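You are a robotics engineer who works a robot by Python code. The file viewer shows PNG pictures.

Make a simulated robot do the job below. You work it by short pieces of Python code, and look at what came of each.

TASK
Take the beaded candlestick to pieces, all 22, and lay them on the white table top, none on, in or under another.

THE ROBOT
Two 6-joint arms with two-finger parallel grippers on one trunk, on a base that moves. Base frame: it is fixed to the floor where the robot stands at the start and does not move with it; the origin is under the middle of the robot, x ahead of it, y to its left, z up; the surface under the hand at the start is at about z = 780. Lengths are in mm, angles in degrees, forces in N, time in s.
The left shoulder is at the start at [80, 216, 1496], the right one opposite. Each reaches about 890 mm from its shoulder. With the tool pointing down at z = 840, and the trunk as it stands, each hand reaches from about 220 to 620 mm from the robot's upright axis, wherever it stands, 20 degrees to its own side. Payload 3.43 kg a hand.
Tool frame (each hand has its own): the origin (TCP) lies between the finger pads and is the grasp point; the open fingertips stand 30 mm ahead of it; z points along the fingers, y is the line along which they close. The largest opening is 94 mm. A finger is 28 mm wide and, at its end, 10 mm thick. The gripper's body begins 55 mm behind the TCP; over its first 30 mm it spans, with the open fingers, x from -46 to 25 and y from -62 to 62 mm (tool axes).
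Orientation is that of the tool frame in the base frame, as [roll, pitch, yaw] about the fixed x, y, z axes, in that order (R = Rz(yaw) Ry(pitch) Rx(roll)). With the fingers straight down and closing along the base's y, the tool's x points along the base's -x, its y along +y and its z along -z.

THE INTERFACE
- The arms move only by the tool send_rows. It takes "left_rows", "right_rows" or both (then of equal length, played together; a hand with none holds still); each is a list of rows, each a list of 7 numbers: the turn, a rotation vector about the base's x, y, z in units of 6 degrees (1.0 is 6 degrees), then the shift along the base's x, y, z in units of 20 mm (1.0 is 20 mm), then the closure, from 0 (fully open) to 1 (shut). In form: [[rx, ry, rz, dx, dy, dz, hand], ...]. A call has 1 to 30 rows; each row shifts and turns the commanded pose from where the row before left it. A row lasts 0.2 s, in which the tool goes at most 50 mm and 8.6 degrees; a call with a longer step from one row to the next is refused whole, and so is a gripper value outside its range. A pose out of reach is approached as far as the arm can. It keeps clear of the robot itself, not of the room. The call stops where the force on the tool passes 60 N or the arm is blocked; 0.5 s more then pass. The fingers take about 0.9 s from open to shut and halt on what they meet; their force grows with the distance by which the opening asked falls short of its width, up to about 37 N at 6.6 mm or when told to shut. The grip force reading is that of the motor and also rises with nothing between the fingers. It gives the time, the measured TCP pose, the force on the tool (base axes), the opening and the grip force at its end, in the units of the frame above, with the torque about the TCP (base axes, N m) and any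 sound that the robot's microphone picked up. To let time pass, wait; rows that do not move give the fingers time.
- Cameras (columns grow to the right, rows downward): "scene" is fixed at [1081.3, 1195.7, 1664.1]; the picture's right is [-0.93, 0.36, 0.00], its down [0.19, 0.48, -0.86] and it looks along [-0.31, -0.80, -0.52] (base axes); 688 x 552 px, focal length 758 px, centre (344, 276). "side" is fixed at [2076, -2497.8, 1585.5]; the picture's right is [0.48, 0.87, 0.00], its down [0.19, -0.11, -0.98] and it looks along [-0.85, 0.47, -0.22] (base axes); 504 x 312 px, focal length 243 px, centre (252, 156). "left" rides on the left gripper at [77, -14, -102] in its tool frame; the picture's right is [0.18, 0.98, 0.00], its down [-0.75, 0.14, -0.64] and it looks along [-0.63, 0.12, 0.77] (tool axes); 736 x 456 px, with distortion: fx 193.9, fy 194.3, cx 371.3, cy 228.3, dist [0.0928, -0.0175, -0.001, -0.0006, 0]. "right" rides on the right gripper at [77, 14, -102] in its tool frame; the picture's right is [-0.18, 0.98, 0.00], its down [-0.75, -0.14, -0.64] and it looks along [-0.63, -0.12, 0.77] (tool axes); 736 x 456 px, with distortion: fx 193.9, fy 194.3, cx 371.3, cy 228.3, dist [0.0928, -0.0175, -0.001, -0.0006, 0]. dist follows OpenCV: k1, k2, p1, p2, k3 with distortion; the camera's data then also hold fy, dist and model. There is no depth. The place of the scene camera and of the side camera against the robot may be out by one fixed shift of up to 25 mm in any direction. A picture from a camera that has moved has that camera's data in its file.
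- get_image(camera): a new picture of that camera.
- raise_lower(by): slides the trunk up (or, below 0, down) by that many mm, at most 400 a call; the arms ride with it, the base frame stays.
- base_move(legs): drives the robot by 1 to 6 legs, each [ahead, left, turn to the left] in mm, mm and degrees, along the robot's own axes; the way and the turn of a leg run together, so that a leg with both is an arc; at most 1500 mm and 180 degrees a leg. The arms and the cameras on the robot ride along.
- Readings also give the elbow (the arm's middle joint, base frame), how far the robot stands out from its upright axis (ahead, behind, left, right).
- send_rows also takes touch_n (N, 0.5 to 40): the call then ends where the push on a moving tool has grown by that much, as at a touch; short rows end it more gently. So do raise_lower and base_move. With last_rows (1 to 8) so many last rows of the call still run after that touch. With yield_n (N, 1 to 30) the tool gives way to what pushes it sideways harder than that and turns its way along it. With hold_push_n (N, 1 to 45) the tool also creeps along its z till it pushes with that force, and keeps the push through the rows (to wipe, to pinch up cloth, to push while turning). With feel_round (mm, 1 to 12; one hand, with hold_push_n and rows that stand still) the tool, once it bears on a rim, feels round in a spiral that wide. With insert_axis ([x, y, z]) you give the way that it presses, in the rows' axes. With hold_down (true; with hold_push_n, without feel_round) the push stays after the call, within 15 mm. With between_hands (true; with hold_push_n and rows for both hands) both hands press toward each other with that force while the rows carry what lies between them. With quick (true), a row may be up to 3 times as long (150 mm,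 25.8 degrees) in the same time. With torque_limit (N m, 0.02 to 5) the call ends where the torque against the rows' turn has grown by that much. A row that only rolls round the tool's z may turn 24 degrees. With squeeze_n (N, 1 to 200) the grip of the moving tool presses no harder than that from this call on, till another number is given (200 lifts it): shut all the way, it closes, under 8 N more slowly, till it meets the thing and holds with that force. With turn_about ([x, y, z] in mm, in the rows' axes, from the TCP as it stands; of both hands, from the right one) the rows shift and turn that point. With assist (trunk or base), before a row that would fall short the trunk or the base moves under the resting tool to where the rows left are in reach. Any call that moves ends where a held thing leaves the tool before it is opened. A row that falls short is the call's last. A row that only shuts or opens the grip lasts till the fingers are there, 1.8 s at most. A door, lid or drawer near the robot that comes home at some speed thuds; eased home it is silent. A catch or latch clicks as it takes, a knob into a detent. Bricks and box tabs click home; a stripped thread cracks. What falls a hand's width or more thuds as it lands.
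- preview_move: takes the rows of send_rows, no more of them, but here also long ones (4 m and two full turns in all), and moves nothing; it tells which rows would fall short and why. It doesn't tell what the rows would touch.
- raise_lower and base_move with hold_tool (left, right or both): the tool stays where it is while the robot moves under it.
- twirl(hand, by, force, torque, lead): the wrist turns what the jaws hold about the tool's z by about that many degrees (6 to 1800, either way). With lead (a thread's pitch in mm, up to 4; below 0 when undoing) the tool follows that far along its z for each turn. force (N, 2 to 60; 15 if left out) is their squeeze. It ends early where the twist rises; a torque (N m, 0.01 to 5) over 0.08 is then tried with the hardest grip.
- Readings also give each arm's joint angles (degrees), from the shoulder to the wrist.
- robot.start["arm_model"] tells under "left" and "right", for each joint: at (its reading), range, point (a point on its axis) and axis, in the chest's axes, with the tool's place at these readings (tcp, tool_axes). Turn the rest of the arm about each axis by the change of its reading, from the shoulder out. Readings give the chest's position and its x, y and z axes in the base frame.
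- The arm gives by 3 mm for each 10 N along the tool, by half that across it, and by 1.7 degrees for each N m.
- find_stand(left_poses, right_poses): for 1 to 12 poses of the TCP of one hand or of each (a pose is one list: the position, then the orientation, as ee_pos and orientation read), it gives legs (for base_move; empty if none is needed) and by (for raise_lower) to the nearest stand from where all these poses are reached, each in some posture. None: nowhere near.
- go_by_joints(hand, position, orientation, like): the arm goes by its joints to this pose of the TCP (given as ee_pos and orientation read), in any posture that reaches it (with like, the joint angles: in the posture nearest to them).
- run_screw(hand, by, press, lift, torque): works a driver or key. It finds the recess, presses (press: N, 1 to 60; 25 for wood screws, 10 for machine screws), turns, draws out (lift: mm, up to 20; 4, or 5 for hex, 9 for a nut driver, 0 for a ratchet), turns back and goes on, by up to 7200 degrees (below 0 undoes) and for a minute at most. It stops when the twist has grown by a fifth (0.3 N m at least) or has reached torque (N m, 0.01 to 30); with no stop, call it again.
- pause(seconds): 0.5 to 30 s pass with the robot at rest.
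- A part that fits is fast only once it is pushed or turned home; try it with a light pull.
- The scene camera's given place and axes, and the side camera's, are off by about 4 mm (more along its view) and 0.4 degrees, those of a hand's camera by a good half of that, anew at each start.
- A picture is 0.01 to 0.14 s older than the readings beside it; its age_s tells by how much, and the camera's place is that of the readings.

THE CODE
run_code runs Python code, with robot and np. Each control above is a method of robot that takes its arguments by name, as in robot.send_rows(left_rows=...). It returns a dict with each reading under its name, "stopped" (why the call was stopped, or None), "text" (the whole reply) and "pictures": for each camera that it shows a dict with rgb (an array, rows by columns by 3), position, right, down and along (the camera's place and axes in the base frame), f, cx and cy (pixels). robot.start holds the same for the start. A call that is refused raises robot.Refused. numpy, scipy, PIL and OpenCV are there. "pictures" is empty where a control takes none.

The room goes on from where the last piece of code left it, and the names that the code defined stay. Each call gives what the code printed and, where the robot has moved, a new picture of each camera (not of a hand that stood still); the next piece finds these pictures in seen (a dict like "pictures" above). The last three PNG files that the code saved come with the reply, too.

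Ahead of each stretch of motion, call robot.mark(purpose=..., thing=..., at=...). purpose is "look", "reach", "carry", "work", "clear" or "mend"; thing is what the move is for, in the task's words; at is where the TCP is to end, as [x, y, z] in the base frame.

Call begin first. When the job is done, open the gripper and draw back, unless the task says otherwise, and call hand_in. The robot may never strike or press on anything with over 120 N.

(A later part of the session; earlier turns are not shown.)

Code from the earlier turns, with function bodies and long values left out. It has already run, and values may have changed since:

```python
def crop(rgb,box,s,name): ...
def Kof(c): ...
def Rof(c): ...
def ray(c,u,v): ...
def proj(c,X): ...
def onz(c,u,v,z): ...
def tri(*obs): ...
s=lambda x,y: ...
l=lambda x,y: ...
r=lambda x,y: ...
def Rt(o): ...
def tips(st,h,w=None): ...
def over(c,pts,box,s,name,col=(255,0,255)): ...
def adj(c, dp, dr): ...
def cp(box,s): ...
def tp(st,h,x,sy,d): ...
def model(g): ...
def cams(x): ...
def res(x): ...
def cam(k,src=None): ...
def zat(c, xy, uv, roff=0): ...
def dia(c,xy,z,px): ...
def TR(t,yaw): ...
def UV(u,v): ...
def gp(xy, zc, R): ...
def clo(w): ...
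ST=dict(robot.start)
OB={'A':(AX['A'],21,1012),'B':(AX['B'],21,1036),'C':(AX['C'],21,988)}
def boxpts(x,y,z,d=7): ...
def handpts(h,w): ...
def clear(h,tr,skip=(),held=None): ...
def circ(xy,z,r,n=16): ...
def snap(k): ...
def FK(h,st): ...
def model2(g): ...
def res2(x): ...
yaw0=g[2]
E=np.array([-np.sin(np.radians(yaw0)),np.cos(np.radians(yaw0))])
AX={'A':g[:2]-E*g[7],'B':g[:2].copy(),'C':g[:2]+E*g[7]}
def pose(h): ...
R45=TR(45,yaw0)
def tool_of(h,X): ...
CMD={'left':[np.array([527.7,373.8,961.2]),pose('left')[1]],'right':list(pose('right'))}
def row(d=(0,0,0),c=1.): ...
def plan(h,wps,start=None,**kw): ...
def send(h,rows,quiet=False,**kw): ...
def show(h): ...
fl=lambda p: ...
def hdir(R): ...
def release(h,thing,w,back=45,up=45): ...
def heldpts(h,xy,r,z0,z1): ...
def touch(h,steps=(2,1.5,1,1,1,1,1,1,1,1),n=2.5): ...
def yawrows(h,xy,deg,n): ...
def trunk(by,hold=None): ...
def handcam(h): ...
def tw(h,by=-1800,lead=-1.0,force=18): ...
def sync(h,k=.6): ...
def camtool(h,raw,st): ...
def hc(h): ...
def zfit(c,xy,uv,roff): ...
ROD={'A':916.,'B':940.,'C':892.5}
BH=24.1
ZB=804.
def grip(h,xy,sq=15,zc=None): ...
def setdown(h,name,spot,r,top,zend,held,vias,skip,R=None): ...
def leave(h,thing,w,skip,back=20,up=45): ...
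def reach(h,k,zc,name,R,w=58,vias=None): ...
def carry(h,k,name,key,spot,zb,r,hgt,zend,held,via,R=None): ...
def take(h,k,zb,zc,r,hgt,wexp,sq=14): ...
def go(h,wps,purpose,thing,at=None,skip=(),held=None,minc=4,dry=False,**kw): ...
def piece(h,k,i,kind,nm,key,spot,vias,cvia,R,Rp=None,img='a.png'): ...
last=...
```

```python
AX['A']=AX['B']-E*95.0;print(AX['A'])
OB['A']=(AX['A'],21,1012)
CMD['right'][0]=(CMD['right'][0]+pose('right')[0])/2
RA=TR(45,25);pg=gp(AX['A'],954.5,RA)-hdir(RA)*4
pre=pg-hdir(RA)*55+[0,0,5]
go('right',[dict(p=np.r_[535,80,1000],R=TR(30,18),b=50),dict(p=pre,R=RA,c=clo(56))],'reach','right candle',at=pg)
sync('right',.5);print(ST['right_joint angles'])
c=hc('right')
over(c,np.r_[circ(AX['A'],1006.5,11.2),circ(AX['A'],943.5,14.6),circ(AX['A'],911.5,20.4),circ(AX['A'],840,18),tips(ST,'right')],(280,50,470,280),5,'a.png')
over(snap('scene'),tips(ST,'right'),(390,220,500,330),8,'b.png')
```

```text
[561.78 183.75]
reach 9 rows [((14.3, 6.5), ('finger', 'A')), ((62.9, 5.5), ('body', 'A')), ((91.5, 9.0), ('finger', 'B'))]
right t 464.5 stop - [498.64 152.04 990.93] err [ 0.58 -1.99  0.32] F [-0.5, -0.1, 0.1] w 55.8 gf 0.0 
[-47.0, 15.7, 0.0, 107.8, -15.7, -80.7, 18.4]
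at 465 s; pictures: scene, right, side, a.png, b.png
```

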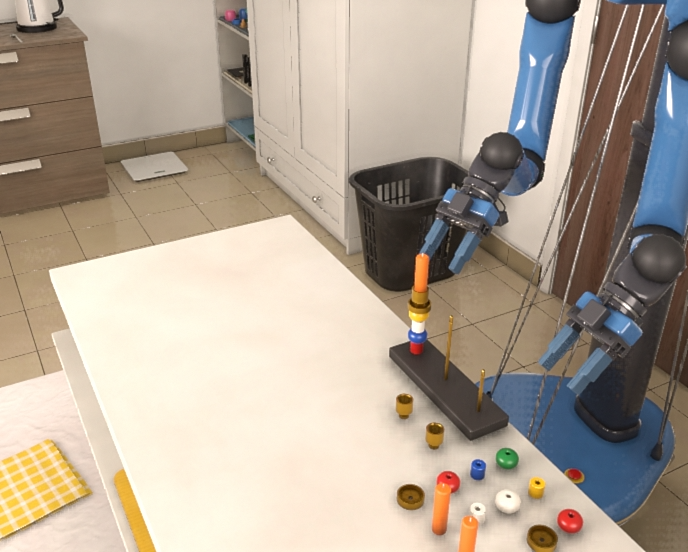

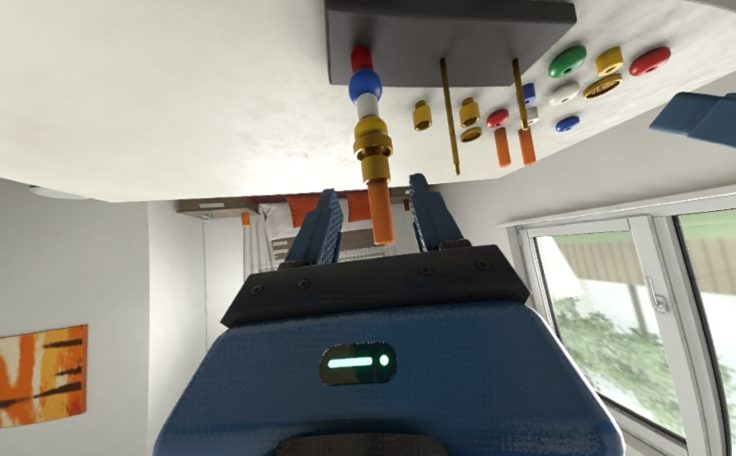

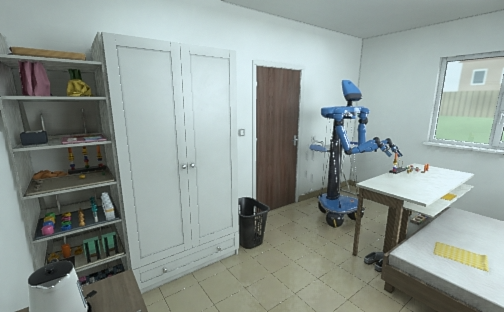

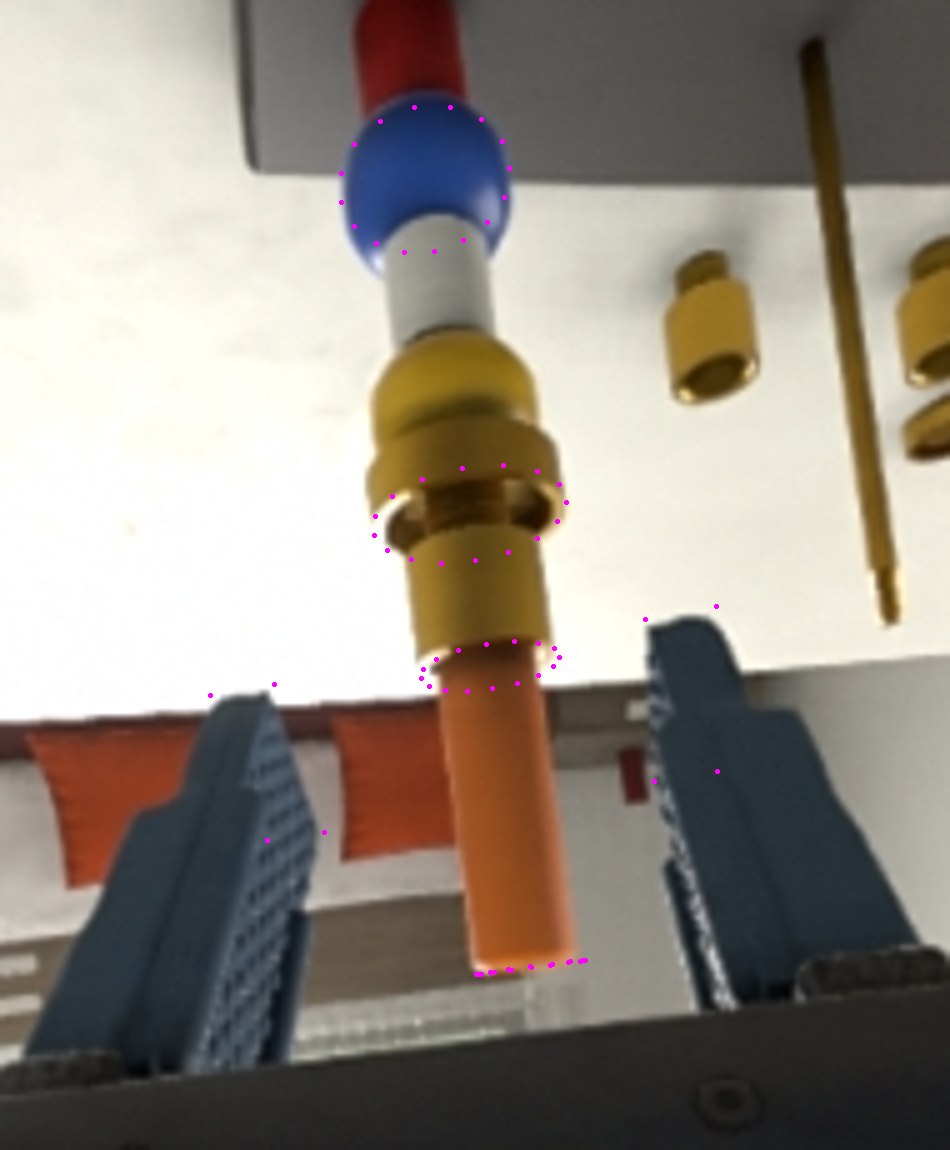

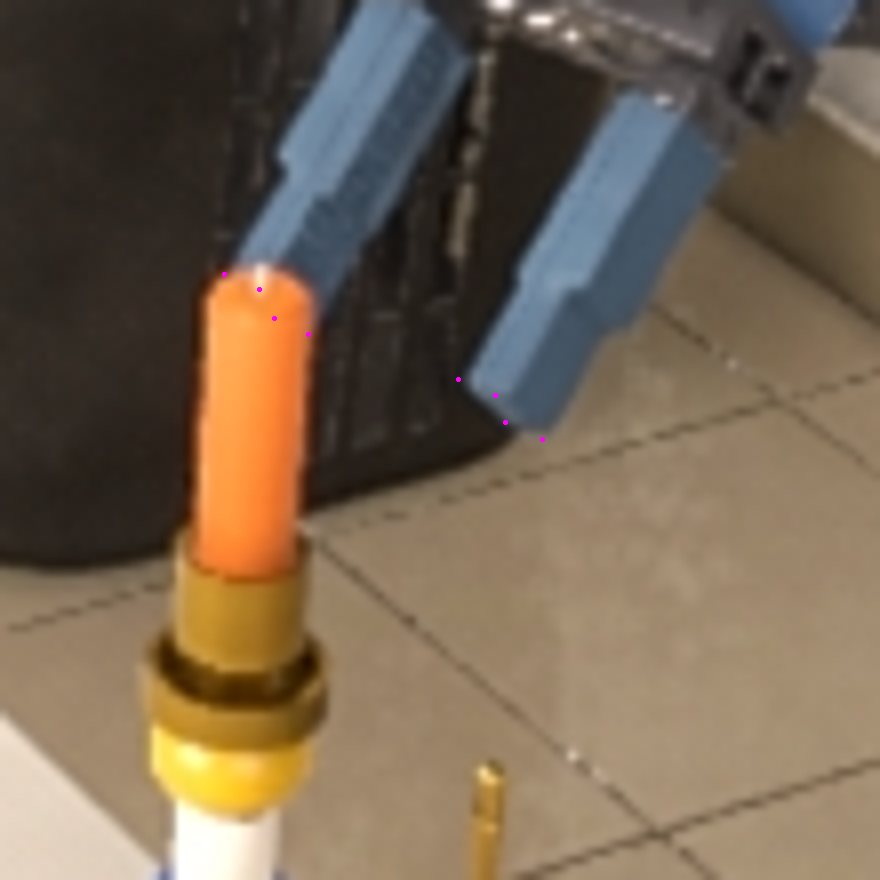

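```python
go('right',[dict(p=pg,v=100)],None,None,skip=['A']);sync('right',.5)
grip('right',AX['A']-hdir(RA)[:2]*4,15,954.5)
assert 19<ST['right_gripper_width']<27
held=heldpts('right',AX['A'],11.3,926,1007);p0=CMD['right'][0].copy();zg=pose('right')[0][2]
OB['A']=(AX['A'],21,945)
RP=TR(45,yaw0+3);spot=UV(-272,158);t_=gp(spot,0,RP)-hdir(RP)*4;t_[2]=zg-144
go('right',[dict(p=p0+[0,0,48],v=80,b=18),dict(p=np.r_[UV(-200,70),1000],b=70),dict(p=t_+[0,0,55],R=RP,b=35),dict(p=t_+[0,0,6],v=110)],'carry','right candle',at=t_,skip=['A'],held=held)
s_=touch('right',(2,1.5)+(1,)*9);print('dz',pose('right')[0][2]-zg)
p,R=pose('right');pA=(p+R@[14,0,30]+hdir(R)*4)[:2];OB['candleA']=(pA,12,868)
over(snap('scene'),circ(pA,783,11.2),(220,230,370,380),6,'b.png')
```

```text
None 4 rows [((32.6, 4.0), ('body', 'A')), ((59.1, 4.0), ('finger', 'B')), ((99.0, 4.0), ('cam', 'A'))]
right t 465.8 stop - [546.97 175.46 985.73] err [-0.93 -1.82  0.12] F [-0.8, -0.2, 0.6] w 55.8 gf 0.1 
right t 467.9 stop - [549.09 178.46 985.24] err [ 0.83  0.28 -0.28] F [0.3, -0.2, 0.8] w 22.9 gf 9.2 
  offset was [ 0.83  1.82 -0.15] True
carry 14 rows [((36.1, 14.0), ('finger', 'table')), ((55.2, 14.0), ('cam', 'table')), ((72.6, 0.0), ('finger', 'B'))]
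right t 471.1 stop - [725.37  27.66 848.05] err [-0.49  2.33  0.81] F [0.0, 0.2, 0.0] w 20.8 gf 13.3 
right t 472.7 stop stopped in row 5 (right hand): the force on the tool changed by as much as was asked; the commanded pose now l [726.33  26.79 841.85] err [0.47 1.46 0.  ] F [-0.2, 0.3, 0.9] w 20.8 gf 14.0 
dz -143.3914639299801
at 473 s; pictures: scene, right, side, b.png
```

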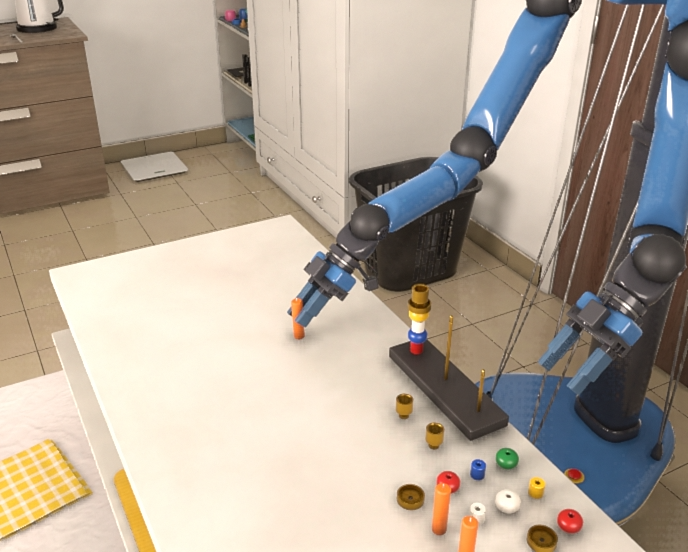

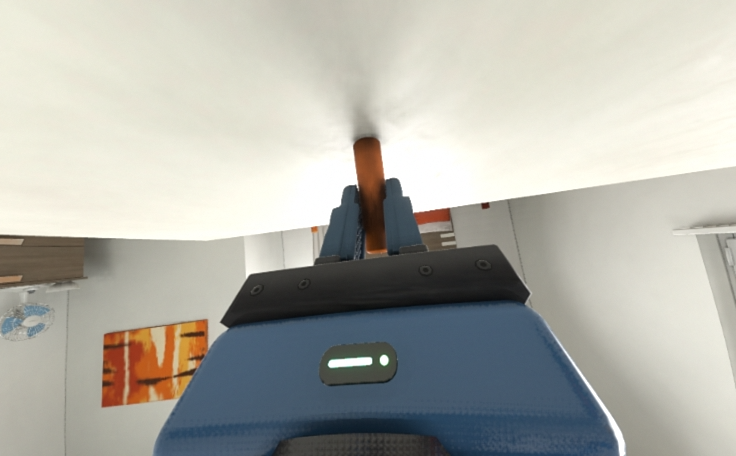

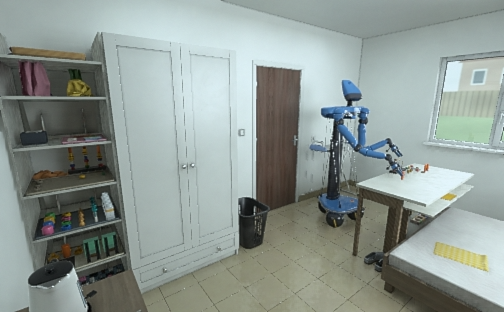

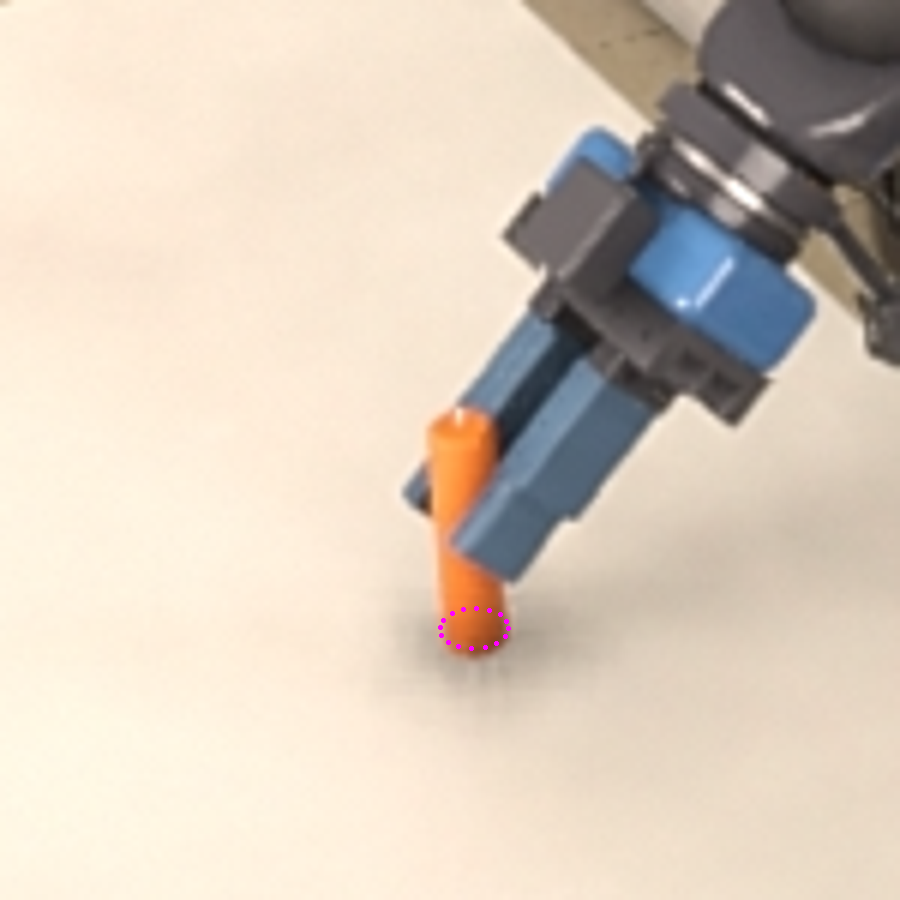

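```python
leave('right','right candle',56,['candleA'],55,55)
tgt=np.r_[AX['A'],949.5];Rc=TR(0,40)
go('right',[dict(p=np.r_[UV(-185,55),975],R=TR(18,28),b=50),dict(p=np.r_[AX['A'],990],R=Rc,b=14),dict(p=tgt,v=70,c=clo(46))],'reach','right cup',skip=['A'])
print(ST['right_joint angles'],ST['right_orientation'])
c=hc('right')
over(c,np.r_[circ(AX['A'],944,14.6),circ(AX['A'],912,20.4),tips(ST,'right')],(290,130,450,270),7,'a.png')
```

```text
right t 473.6 stop - [725.56  27.15 842.04] err [-0.29  1.82  0.2 ] F [0.0, -0.8, -0.6] w 55.5 gf 0.1 
None 5 rows [((30.7, 0.0), ('finger', 'table')), ((39.5, 0.0), ('body', 'candleA')), ((49.8, 0.0), ('cam', 'table'))]
right t 475.3 stop - [671.71  16.53 896.88] err [-0.01  0.92  0.03] F [0.2, 0.2, -0.5] w 55.5 gf 0.1 
reach 12 rows [((40.1, 0.0), ('finger', 'candleA')), ((50.7, 12.0), ('finger', 'B')), ((59.5, 12.0), ('body', 'A'))]
right t 478.1 stop - [561.51 185.23 949.54] err [-0.27  1.49  0.04] F [0.1, -1.1, 0.5] w 45.9 gf 0.1 
[-39.9, 51.6, 0.0, 48.7, -0.1, -100.3, 0.0] [-179.9, 0.2, -140.1]
at 478 s; pictures: scene, right, side, a.png
```

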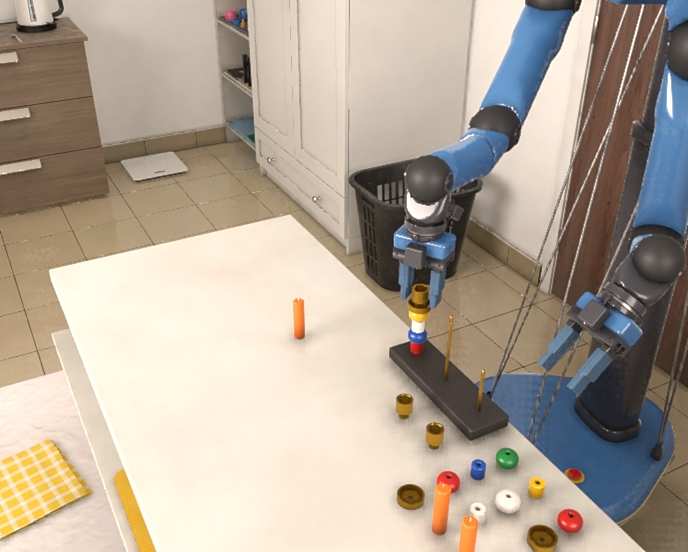

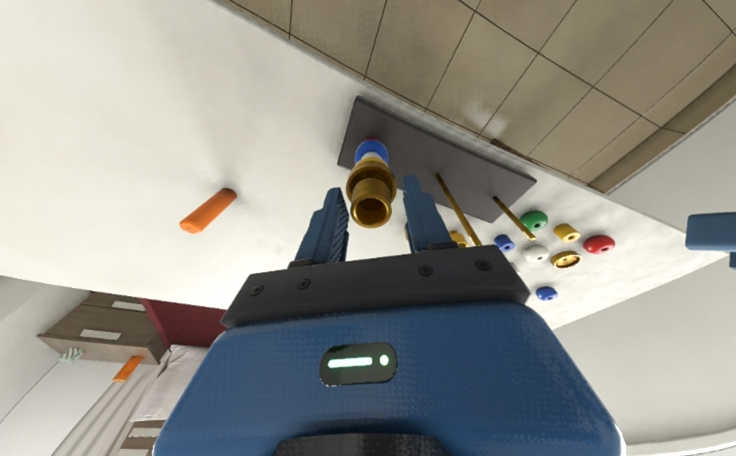

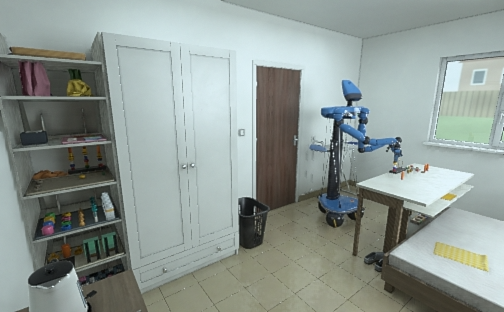

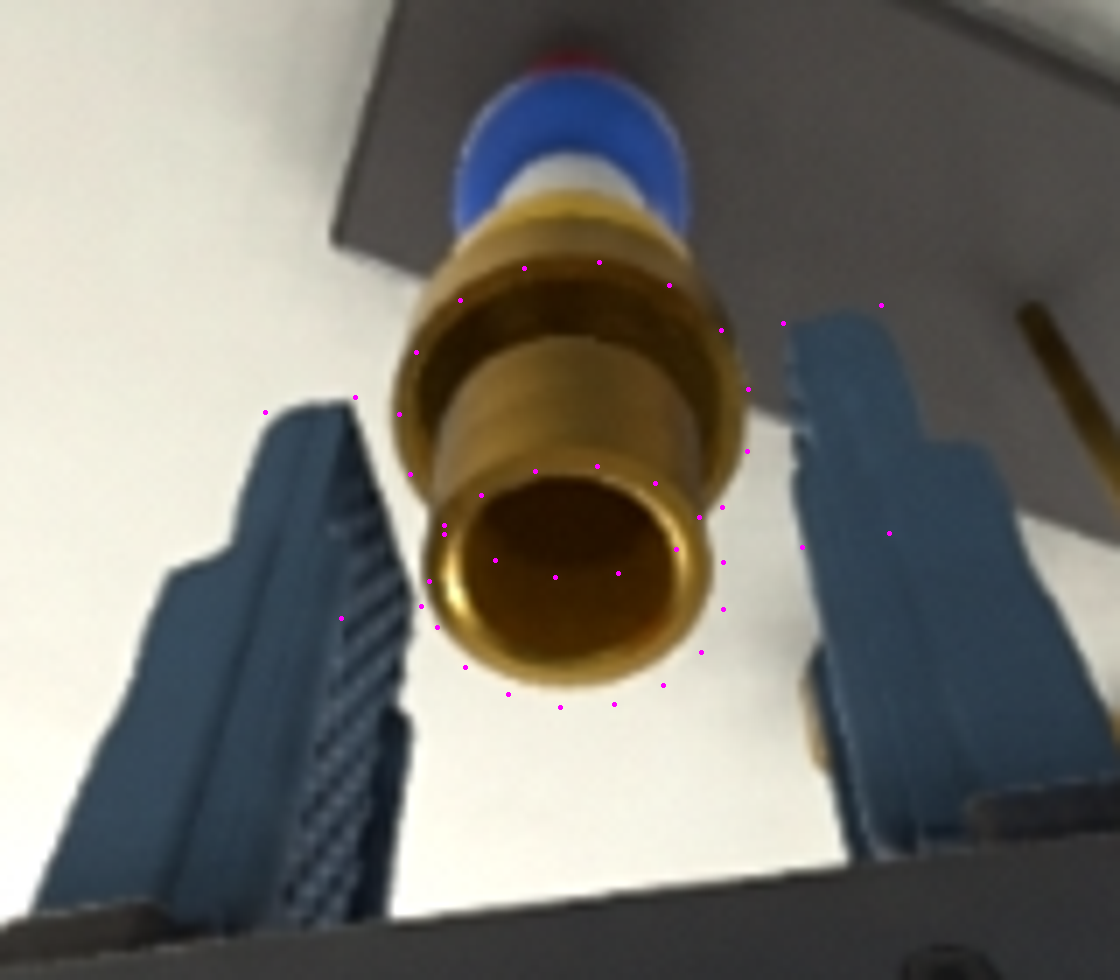

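```python
sync('right',.8)
robot.mark(purpose='work',thing='right cup, unscrew it',at=fl(tgt+[0,0,8]))
send('right',[row((0.4,-1.9,-.5),clo(38))])
r_=tw('right')
if not r_['stopped'] and abs(pose('right')[0][2]-952)<4 and np.linalg.norm(pose('right')[0][:2]-AX['A'])<3:
    r_=tw('right')
over(snap('scene'),[],(360,220,480,370),6,'b.png')
```

```text
right t 478.7 stop - [562.22 182.77 949.12] err [ 0.25 -0.27  0.09] F [-0.3, -0.3, 0.6] w 37.9 gf 0.0 
right t 541.2 stop - [560.9  183.13 951.36] err [0. 0. 0.] F [-0.1, -0.4, 0.6] w 45.3 gf 0.0 
None [-180.0, 0.4, 9.7] [-39.6, 51.6, 0.0, 49.1, 0.3, -101.1, -150.1] fingers rolled: -870.0
strokes: 6
right t 597.5 stop it has come off its thread and is still held [562.61 183.62 959.91] err [0. 0. 0.] F [0.3, 0.8, -1.4] w 29.1 gf 18.1 
it has come off its thread and is still held [179.3, 0.6, 10.0] [-39.7, 52.4, 0.0, 49.1, -0.3, -102.3, -150.4] fingers rolled: -720.0
strokes: 5
stopped: it has come off its thread and is still held
at 597 s; pictures: scene, right, side, b.png
```

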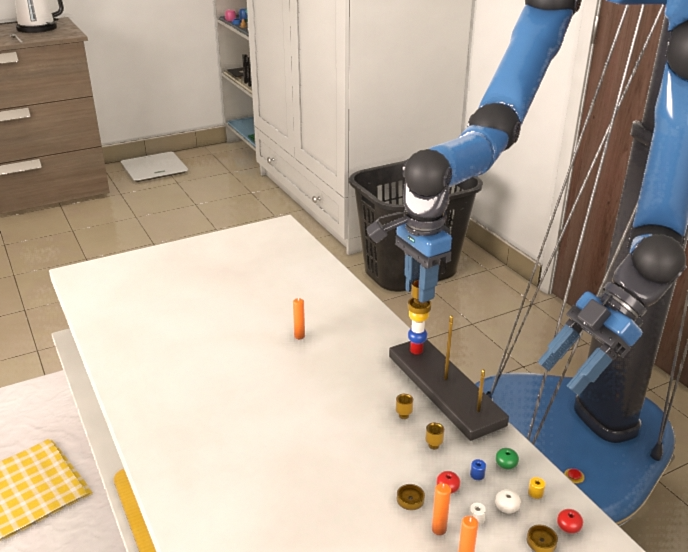

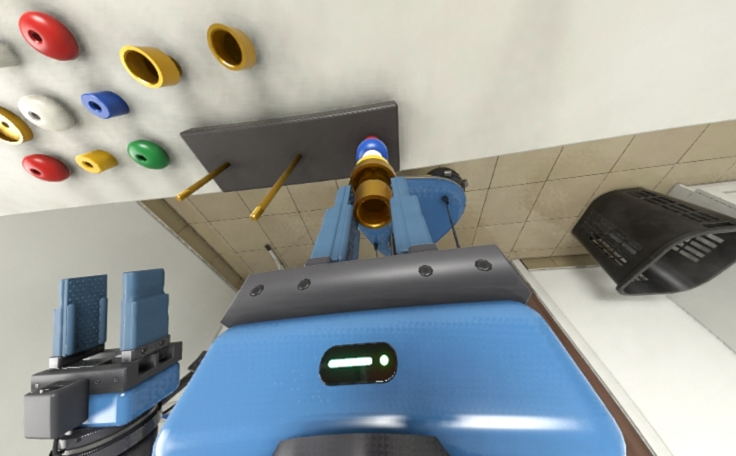

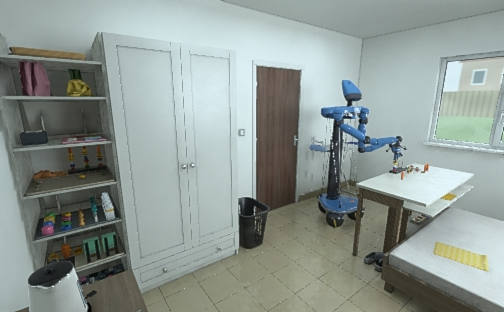

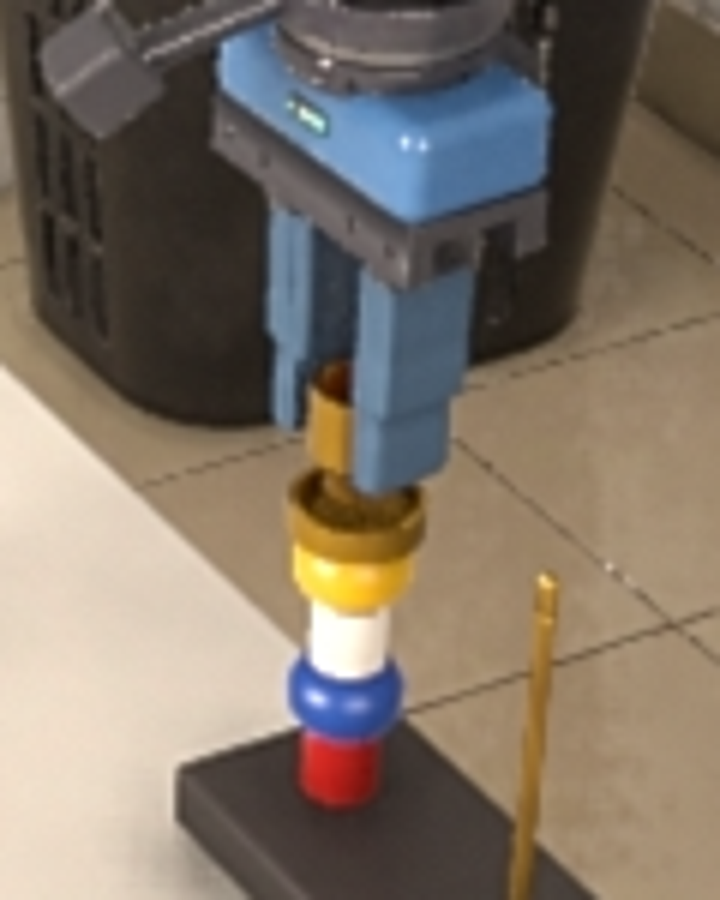

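```python
p0=CMD['right'][0].copy();OB['A']=(AX['A'],21,917)
held=heldpts('right',p0[:2],14.6,p0[2]-43,p0[2]-5)
spot=UV(-357,62)
go('right',[dict(p=p0+[0,0,20],R=TR(0,190),v=50,b=8),dict(p=np.r_[UV(-170,40),p0[2]+16],R=TR(0,168),b=40),dict(p=np.r_[spot,885],R=TR(0,105),b=35),dict(p=np.r_[spot,831],R=TR(0,95),v=120)],'carry','right cup',at=np.r_[spot,825],skip=['A'],held=held)
s_=touch('right',(1.5,1.5)+(1,)*10);print(bool(s_),pose('right')[0],ST['right_orientation'],ST['right_joint angles'])
over(snap('scene'),[],(260,220,390,350),6,'b.png')
```

```text
carry 17 rows [((21.0, 17.0), ('finger', 'table')), ((45.6, 17.0), ('body', 'candleA')), ((62.0, 0.0), ('finger', 'B'))]
right t 601.3 stop - [656.11 -69.54 830.37] err [-0.2  -1.24 -0.63] F [0.2, 0.0, -1.1] w 29.2 gf 15.4 
right t 603.2 stop stopped in row 7 (right hand): the force on the tool changed by as much as was asked; the commanded pose now l [656.03 -68.4  824.92] err [-0.28 -0.1   0.  ] F [-0.5, 0.6, 1.0] w 29.2 gf 14.9 
True [656.03 -68.4  824.92] [-180.0, -0.2, -85.0] [-14.4, 45.1, 0.0, 38.8, -0.1, -83.9, -80.6]
at 603 s; pictures: scene, right, side, b.png
```

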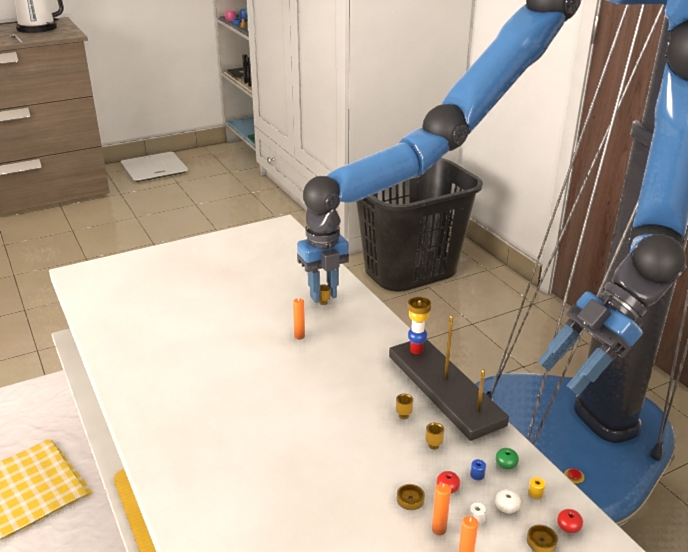

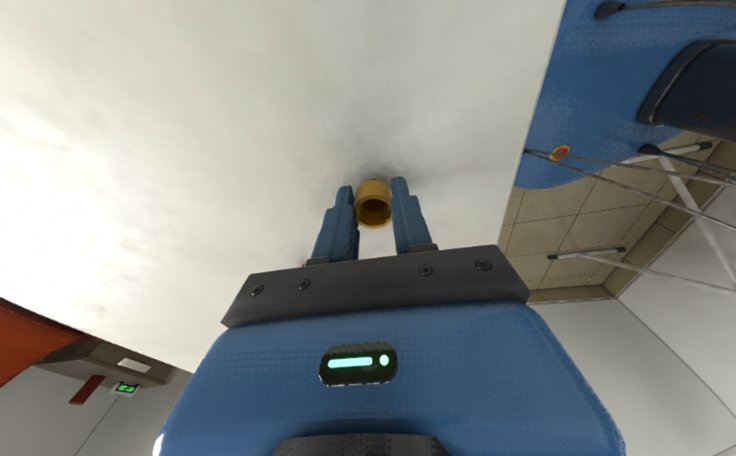

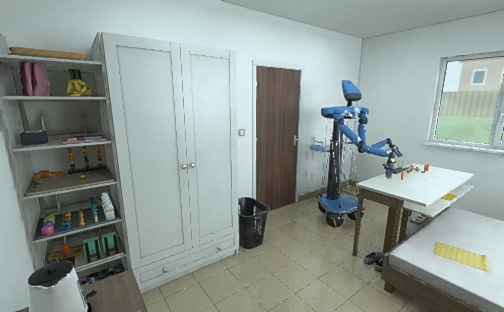

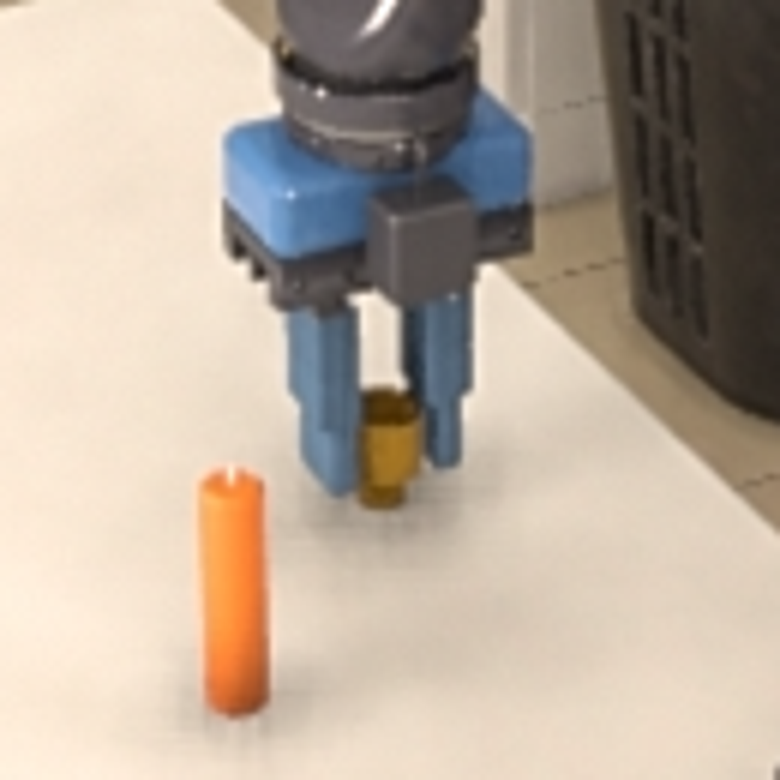

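```python
OB['cupA']=(pose('right')[0][:2].copy(),15,823)
leave('right','right cup',50,['cupA'],0,58)
zb=900.6;nm='right drip pan'
reach('right','A',zb+1,nm,RA,w=62,vias=[dict(p=np.r_[UV(-270,5),935],R=TR(20,58),b=50)])
c=hc('right');print(ST['right_joint angles'])
over(c,np.r_[circ(AX['A'],911.5,20.4),tips(ST,'right')],(290,110,450,270),6,'a.png')
```

```text
right t 604.0 stop - [655.92 -68.43 824.19] err [-0.4  -0.13 -0.73] F [0.0, 0.7, 0.0] w 50.0 gf 0.0 
None 4 rows [((14.9, 0.0), ('finger', 'table')), ((43.6, 0.0), ('body', 'candleA')), ((56.9, 0.0), ('body', 'cupA'))]
right t 605.2 stop - [656.   -68.68 883.72] err [-0.31 -0.38  0.8 ] F [0.7, 0.2, 0.3] w 50.0 gf 0.0 
reach 15 rows [((31.8, 0.0), ('finger', 'cupA')), ((46.4, 15.0), ('finger', 'B')), ((59.3, 15.0), ('body', 'A'))]
right t 608.9 stop - [550.95 179.85 931.98] err [-0.58  0.89 -0.74] F [-0.3, -0.1, -0.1] w 62.0 gf 0.1 
[-44.7, 21.1, 0.0, 88.6, -15.1, -67.4, 20.2]
at 609 s; pictures: scene, right, side, a.png
```

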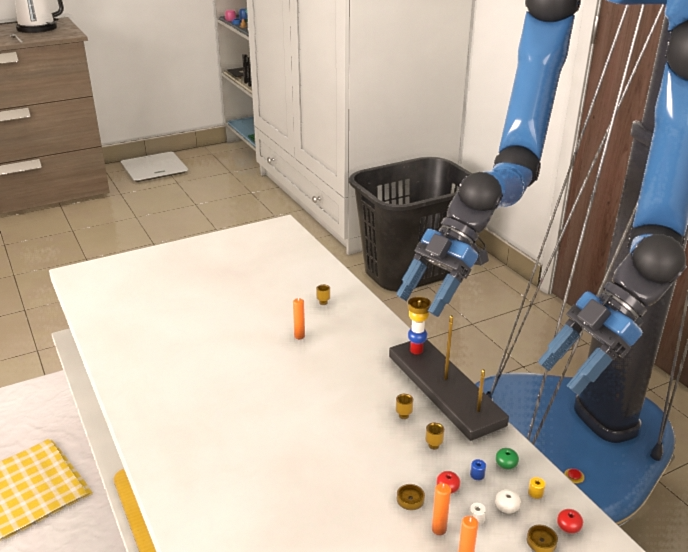

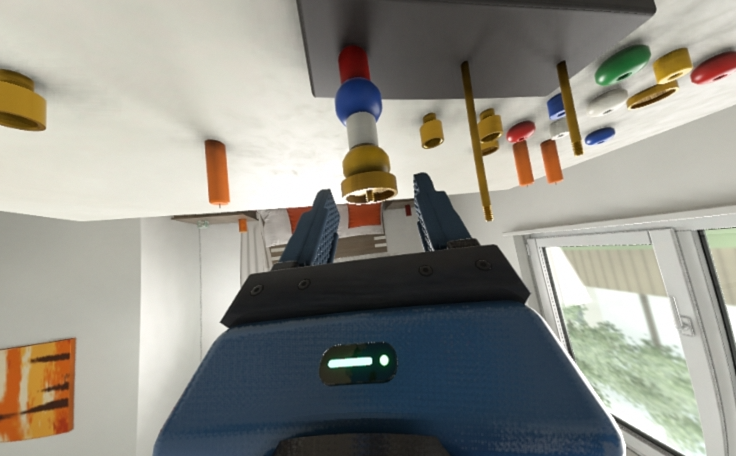

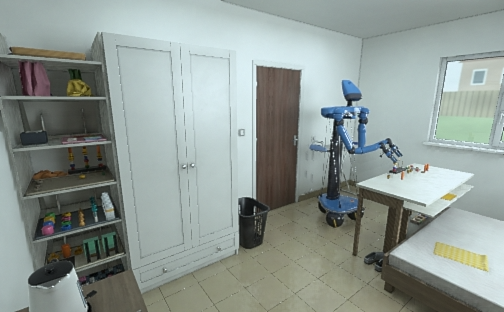

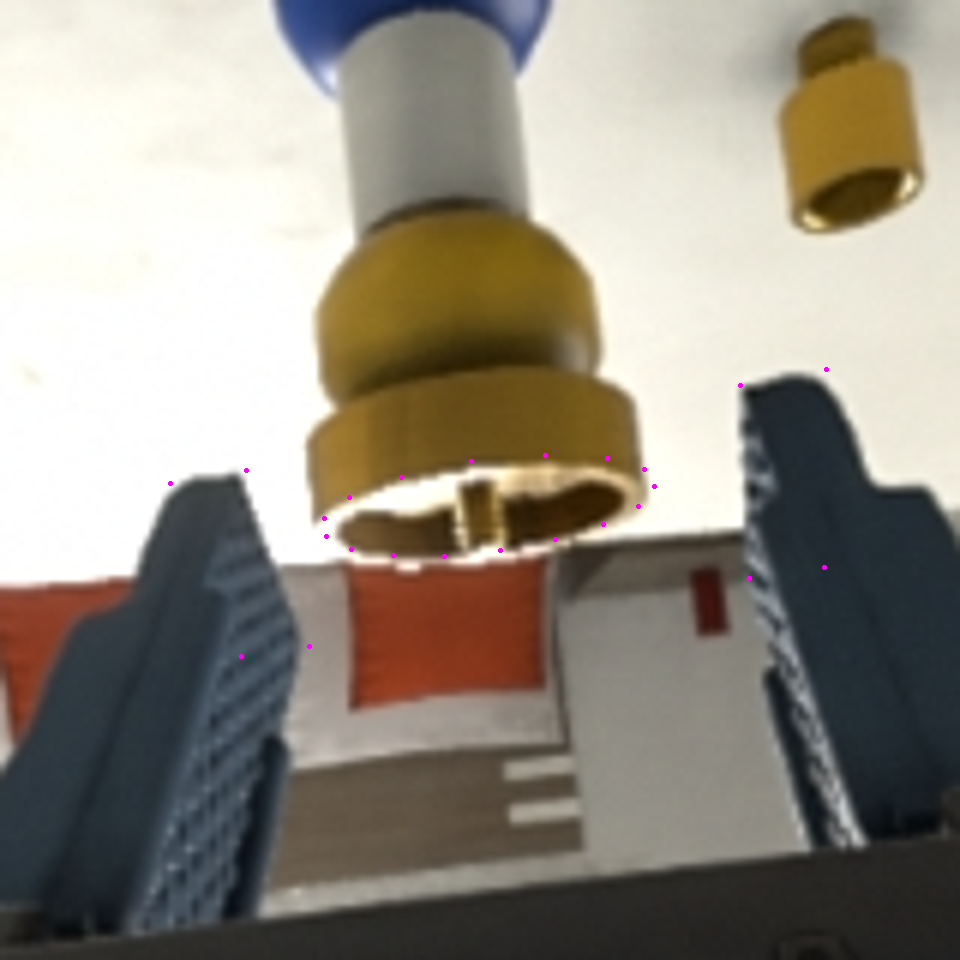

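```python
AX['A']=AX['A']+[.3,-.7]
zend,held=take('right','A',zb,zb+1,20.5,11,42)
s_=carry('right','A',nm,'panA',UV(-198,125),zb,20.5,11,max(zend,811.5),held,UV(-180,45),RP);assert s_
leave('right',nm,58,['panA'],25,50)
last=piece('right','A',3,'round','yellow round bead, right stack','A4',UV(-272,98),[dict(p=np.r_[UV(-185,10),915],R=TR(45,18),b=45)],UV(-200,30),RA,RP)
```

```text
right t 611.3 stop - [551.18 177.81 933.34] err [-0.97 -0.12  0.23] F [0.0, 0.6, 0.8] w 40.7 gf 11.0 
  offset was [ 0.92 -1.48  0.77] True
carry 11 rows [((4.4, 11.0), ('finger', 'table')), ((23.5, 11.0), ('cam', 'table')), ((28.5, 7.5), ('body', 'A'))]
right t 614.0 stop - [686.08  95.82 817.96] err [-1.72  0.49  2.46] F [0.0, 0.0, -1.5] w 40.7 gf 11.0 
right t 615.8 stop stopped in row 7 (right hand): the force on the tool changed by as much as was asked; the commanded pose now l [686.35  95.83 811.73] err [-1.45  0.5   0.  ] F [0.9, 0.0, 0.2] w 40.5 gf 11.0 
  placed right drip pan z err 0.2 touch
right t 616.5 stop - [686.79  96.1  811.77] err [-1.01  0.77  0.04] F [-0.3, 0.2, -0.7] w 57.4 gf 0.0 
None 4 rows [((0.6, 0.0), ('finger', 'table')), ((19.7, 0.0), ('cam', 'table')), ((24.7, 0.0), ('finger', 'candleA'))]
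right t 617.7 stop - [662.87  90.04 859.32] err [-0.33 -0.87 -2.41] F [-0.4, -0.7, 0.6] w 57.4 gf 0.1 
reach 9 rows [((35.0, 1.25), ('body', 'Alow')), ((37.1, 2.25), ('body', 'A')), ((37.6, 0.0), ('finger', 'candleA'))]
right t 619.8 stop - [550.11 178.77 908.81] err [-1.72  0.5  -1.6 ] F [-0.9, 0.1, 0.1] w 57.4 gf 0.1 
right t 622.2 stop - [552.44 178.1  910.97] err [-0.19  0.1  -0.22] F [1.8, 2.4, -0.1] w 33.7 gf 11.4 
  offset was [ 1.67 -0.52  1.59] True
carry 13 rows [((6.3, 13.0), ('finger', 'table')), ((24.9, 13.0), ('body', 'cupA')), ((25.4, 13.0), ('cam', 'table'))]
right t 625.4 stop - [669.22  15.96 816.69] err [-1.05 -2.58 -0.68] F [-0.6, 0.9, 0.3] w 33.8 gf 11.1 
right t 627.3 stop stopped in row 7 (right hand): the force on the tool changed by as much as was asked; the commanded pose now l [669.29  18.15 813.11] err [-0.97 -0.39  0.  ] F [0.4, -0.2, 0.6] w 33.8 gf 10.9 
  placed yellow round bead, right stack z err -0.3 touch
at 627 s; pictures: scene, right, side, a.png
```

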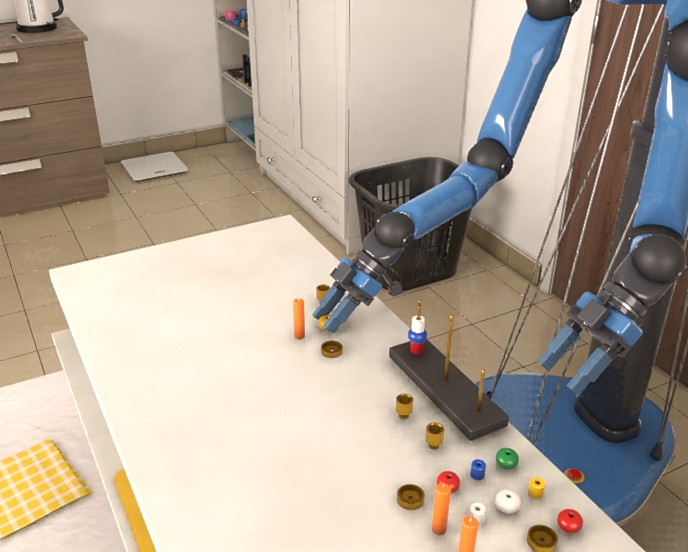

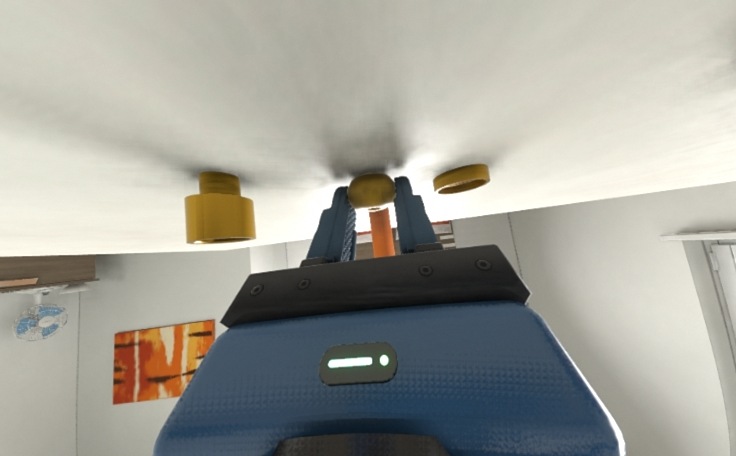

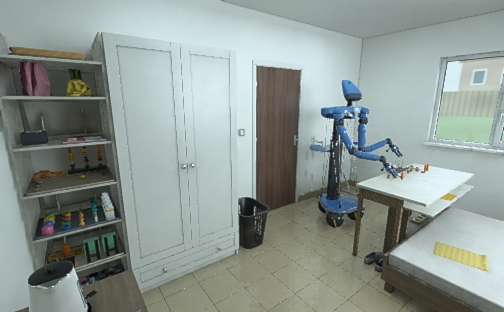

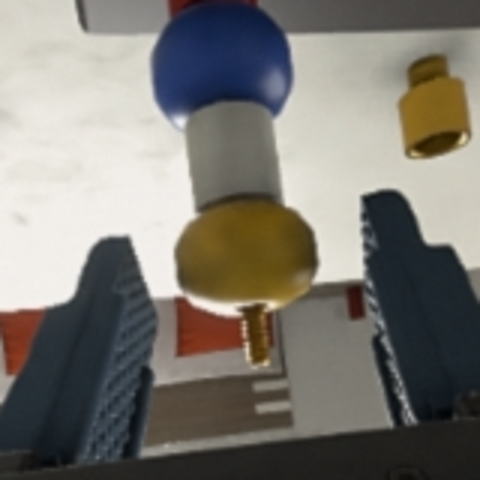

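```python
leave('right',*last,25,50)
last=piece('right','A',2,'spacer','white spacer, right stack','A3',UV(-198,68),[],UV(-165,30),RA,RP)
leave('right',*last,25,45)
last=piece('right','A',1,'round','blue round bead, right stack','A2',UV(-272,38),[dict(p=np.r_[UV(-180,-30),880],R=TR(45,18),b=40)],UV(-195,15),RA,RP,img='b.png')
```

```text
right t 627.8 stop - [669.21  18.3  811.77] err [-1.06 -0.24 -1.35] F [0.0, -0.2, -0.3] w 53.8 gf 0.0 
None 4 rows [((2.0, 0.0), ('finger', 'table')), ((19.2, 0.0), ('finger', 'panA')), ((21.1, 0.0), ('cam', 'table'))]
right t 629.0 stop - [644.32  13.33 862.99] err [-1.34 -0.79 -0.12] F [0.4, 0.1, -0.1] w 53.8 gf 0.1 
reach 10 rows [((32.4, 0.0), ('finger', 'A4')), ((34.4, 0.0), ('finger', 'cupA')), ((40.4, 10.0), ('body', 'A'))]
right t 631.4 stop - [553.16 179.26 890.71] err [1.33 1.   3.4 ] F [0.2, -1.0, 0.5] w 50.1 gf 0.1 
right t 634.2 stop - [551.09 177.63 885.91] err [-0.07 -0.22  0.29] F [-0.9, -0.1, 0.8] w 21.6 gf 11.3 
  offset was [-1.33 -0.91 -3.39] True
carry 13 rows [((5.3, 13.0), ('finger', 'table')), ((21.0, 13.0), ('finger', 'panA')), ((22.6, 13.0), ('held', 'panA'))]
right t 637.4 stop - [630.85  88.19 815.62] err [-0.4  -0.01 -0.79] F [-0.2, -0.1, 0.1] w 21.6 gf 11.1 
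right t 639.1 stop stopped in row 6 (right hand): the force on the tool changed by as much as was asked; the commanded pose now l [631.48  87.18 811.8 ] err [ 0.23 -1.02  0.  ] F [0.8, -0.2, 0.5] w 21.6 gf 11.2 
  placed white spacer, right stack z err -0.6 touch
right t 639.9 stop - [631.5   86.86 810.89] err [ 0.26 -1.34 -0.9 ] F [0.3, -1.1, -1.0] w 48.5 gf 0.0 
None 4 rows [((0.7, 0.0), ('finger', 'table')), ((23.1, 0.0), ('finger', 'panA')), ((23.8, 0.0), ('finger', 'A4'))]
right t 641.2 stop - [606.01  82.18 858.27] err [-0.63 -1.6   1.47] F [-0.1, -0.2, 0.4] w 48.5 gf 0.0 
reach 8 rows [((22.9, 8.0), ('body', 'A')), ((27.1, 8.0), ('finger', 'base')), ((31.2, 0.0), ('finger', 'A3'))]
right t 643.4 stop - [553.07 178.38 861.7 ] err [ 1.24  0.12 -0.52] F [0.2, 0.2, 0.6] w 58.7 gf 0.0 
right t 646.9 stop - [553.13 178.27 861.72] err [ 0.69 -0.05 -0.23] F [-0.6, -0.1, 0.6] w 34.0 gf 10.9 
  offset was [-1.33 -0.1   0.49] False
carry 15 rows [((5.2, 15.0), ('finger', 'table')), ((22.3, 0.0), ('body', 'A')), ((23.1, 15.0), ('finger', 'A4'))]
right t 650.5 stop - [607.83   9.3  814.1 ] err [-2.91 -1.73 -2.22] F [0.1, 0.3, -0.5] w 34.0 gf 10.9 
right t 652.2 stop stopped in row 6 (right hand): the force on the tool changed by as much as was asked; the commanded pose now l [610.72   9.81 811.72] err [-0.02 -1.22  0.  ] F [-0.5, 1.0, 0.7] w 34.0 gf 11.0 
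  placed blue round bead, right stack z err -0.6 touch
at 652 s; pictures: scene, right, side, a.png, b.png
```

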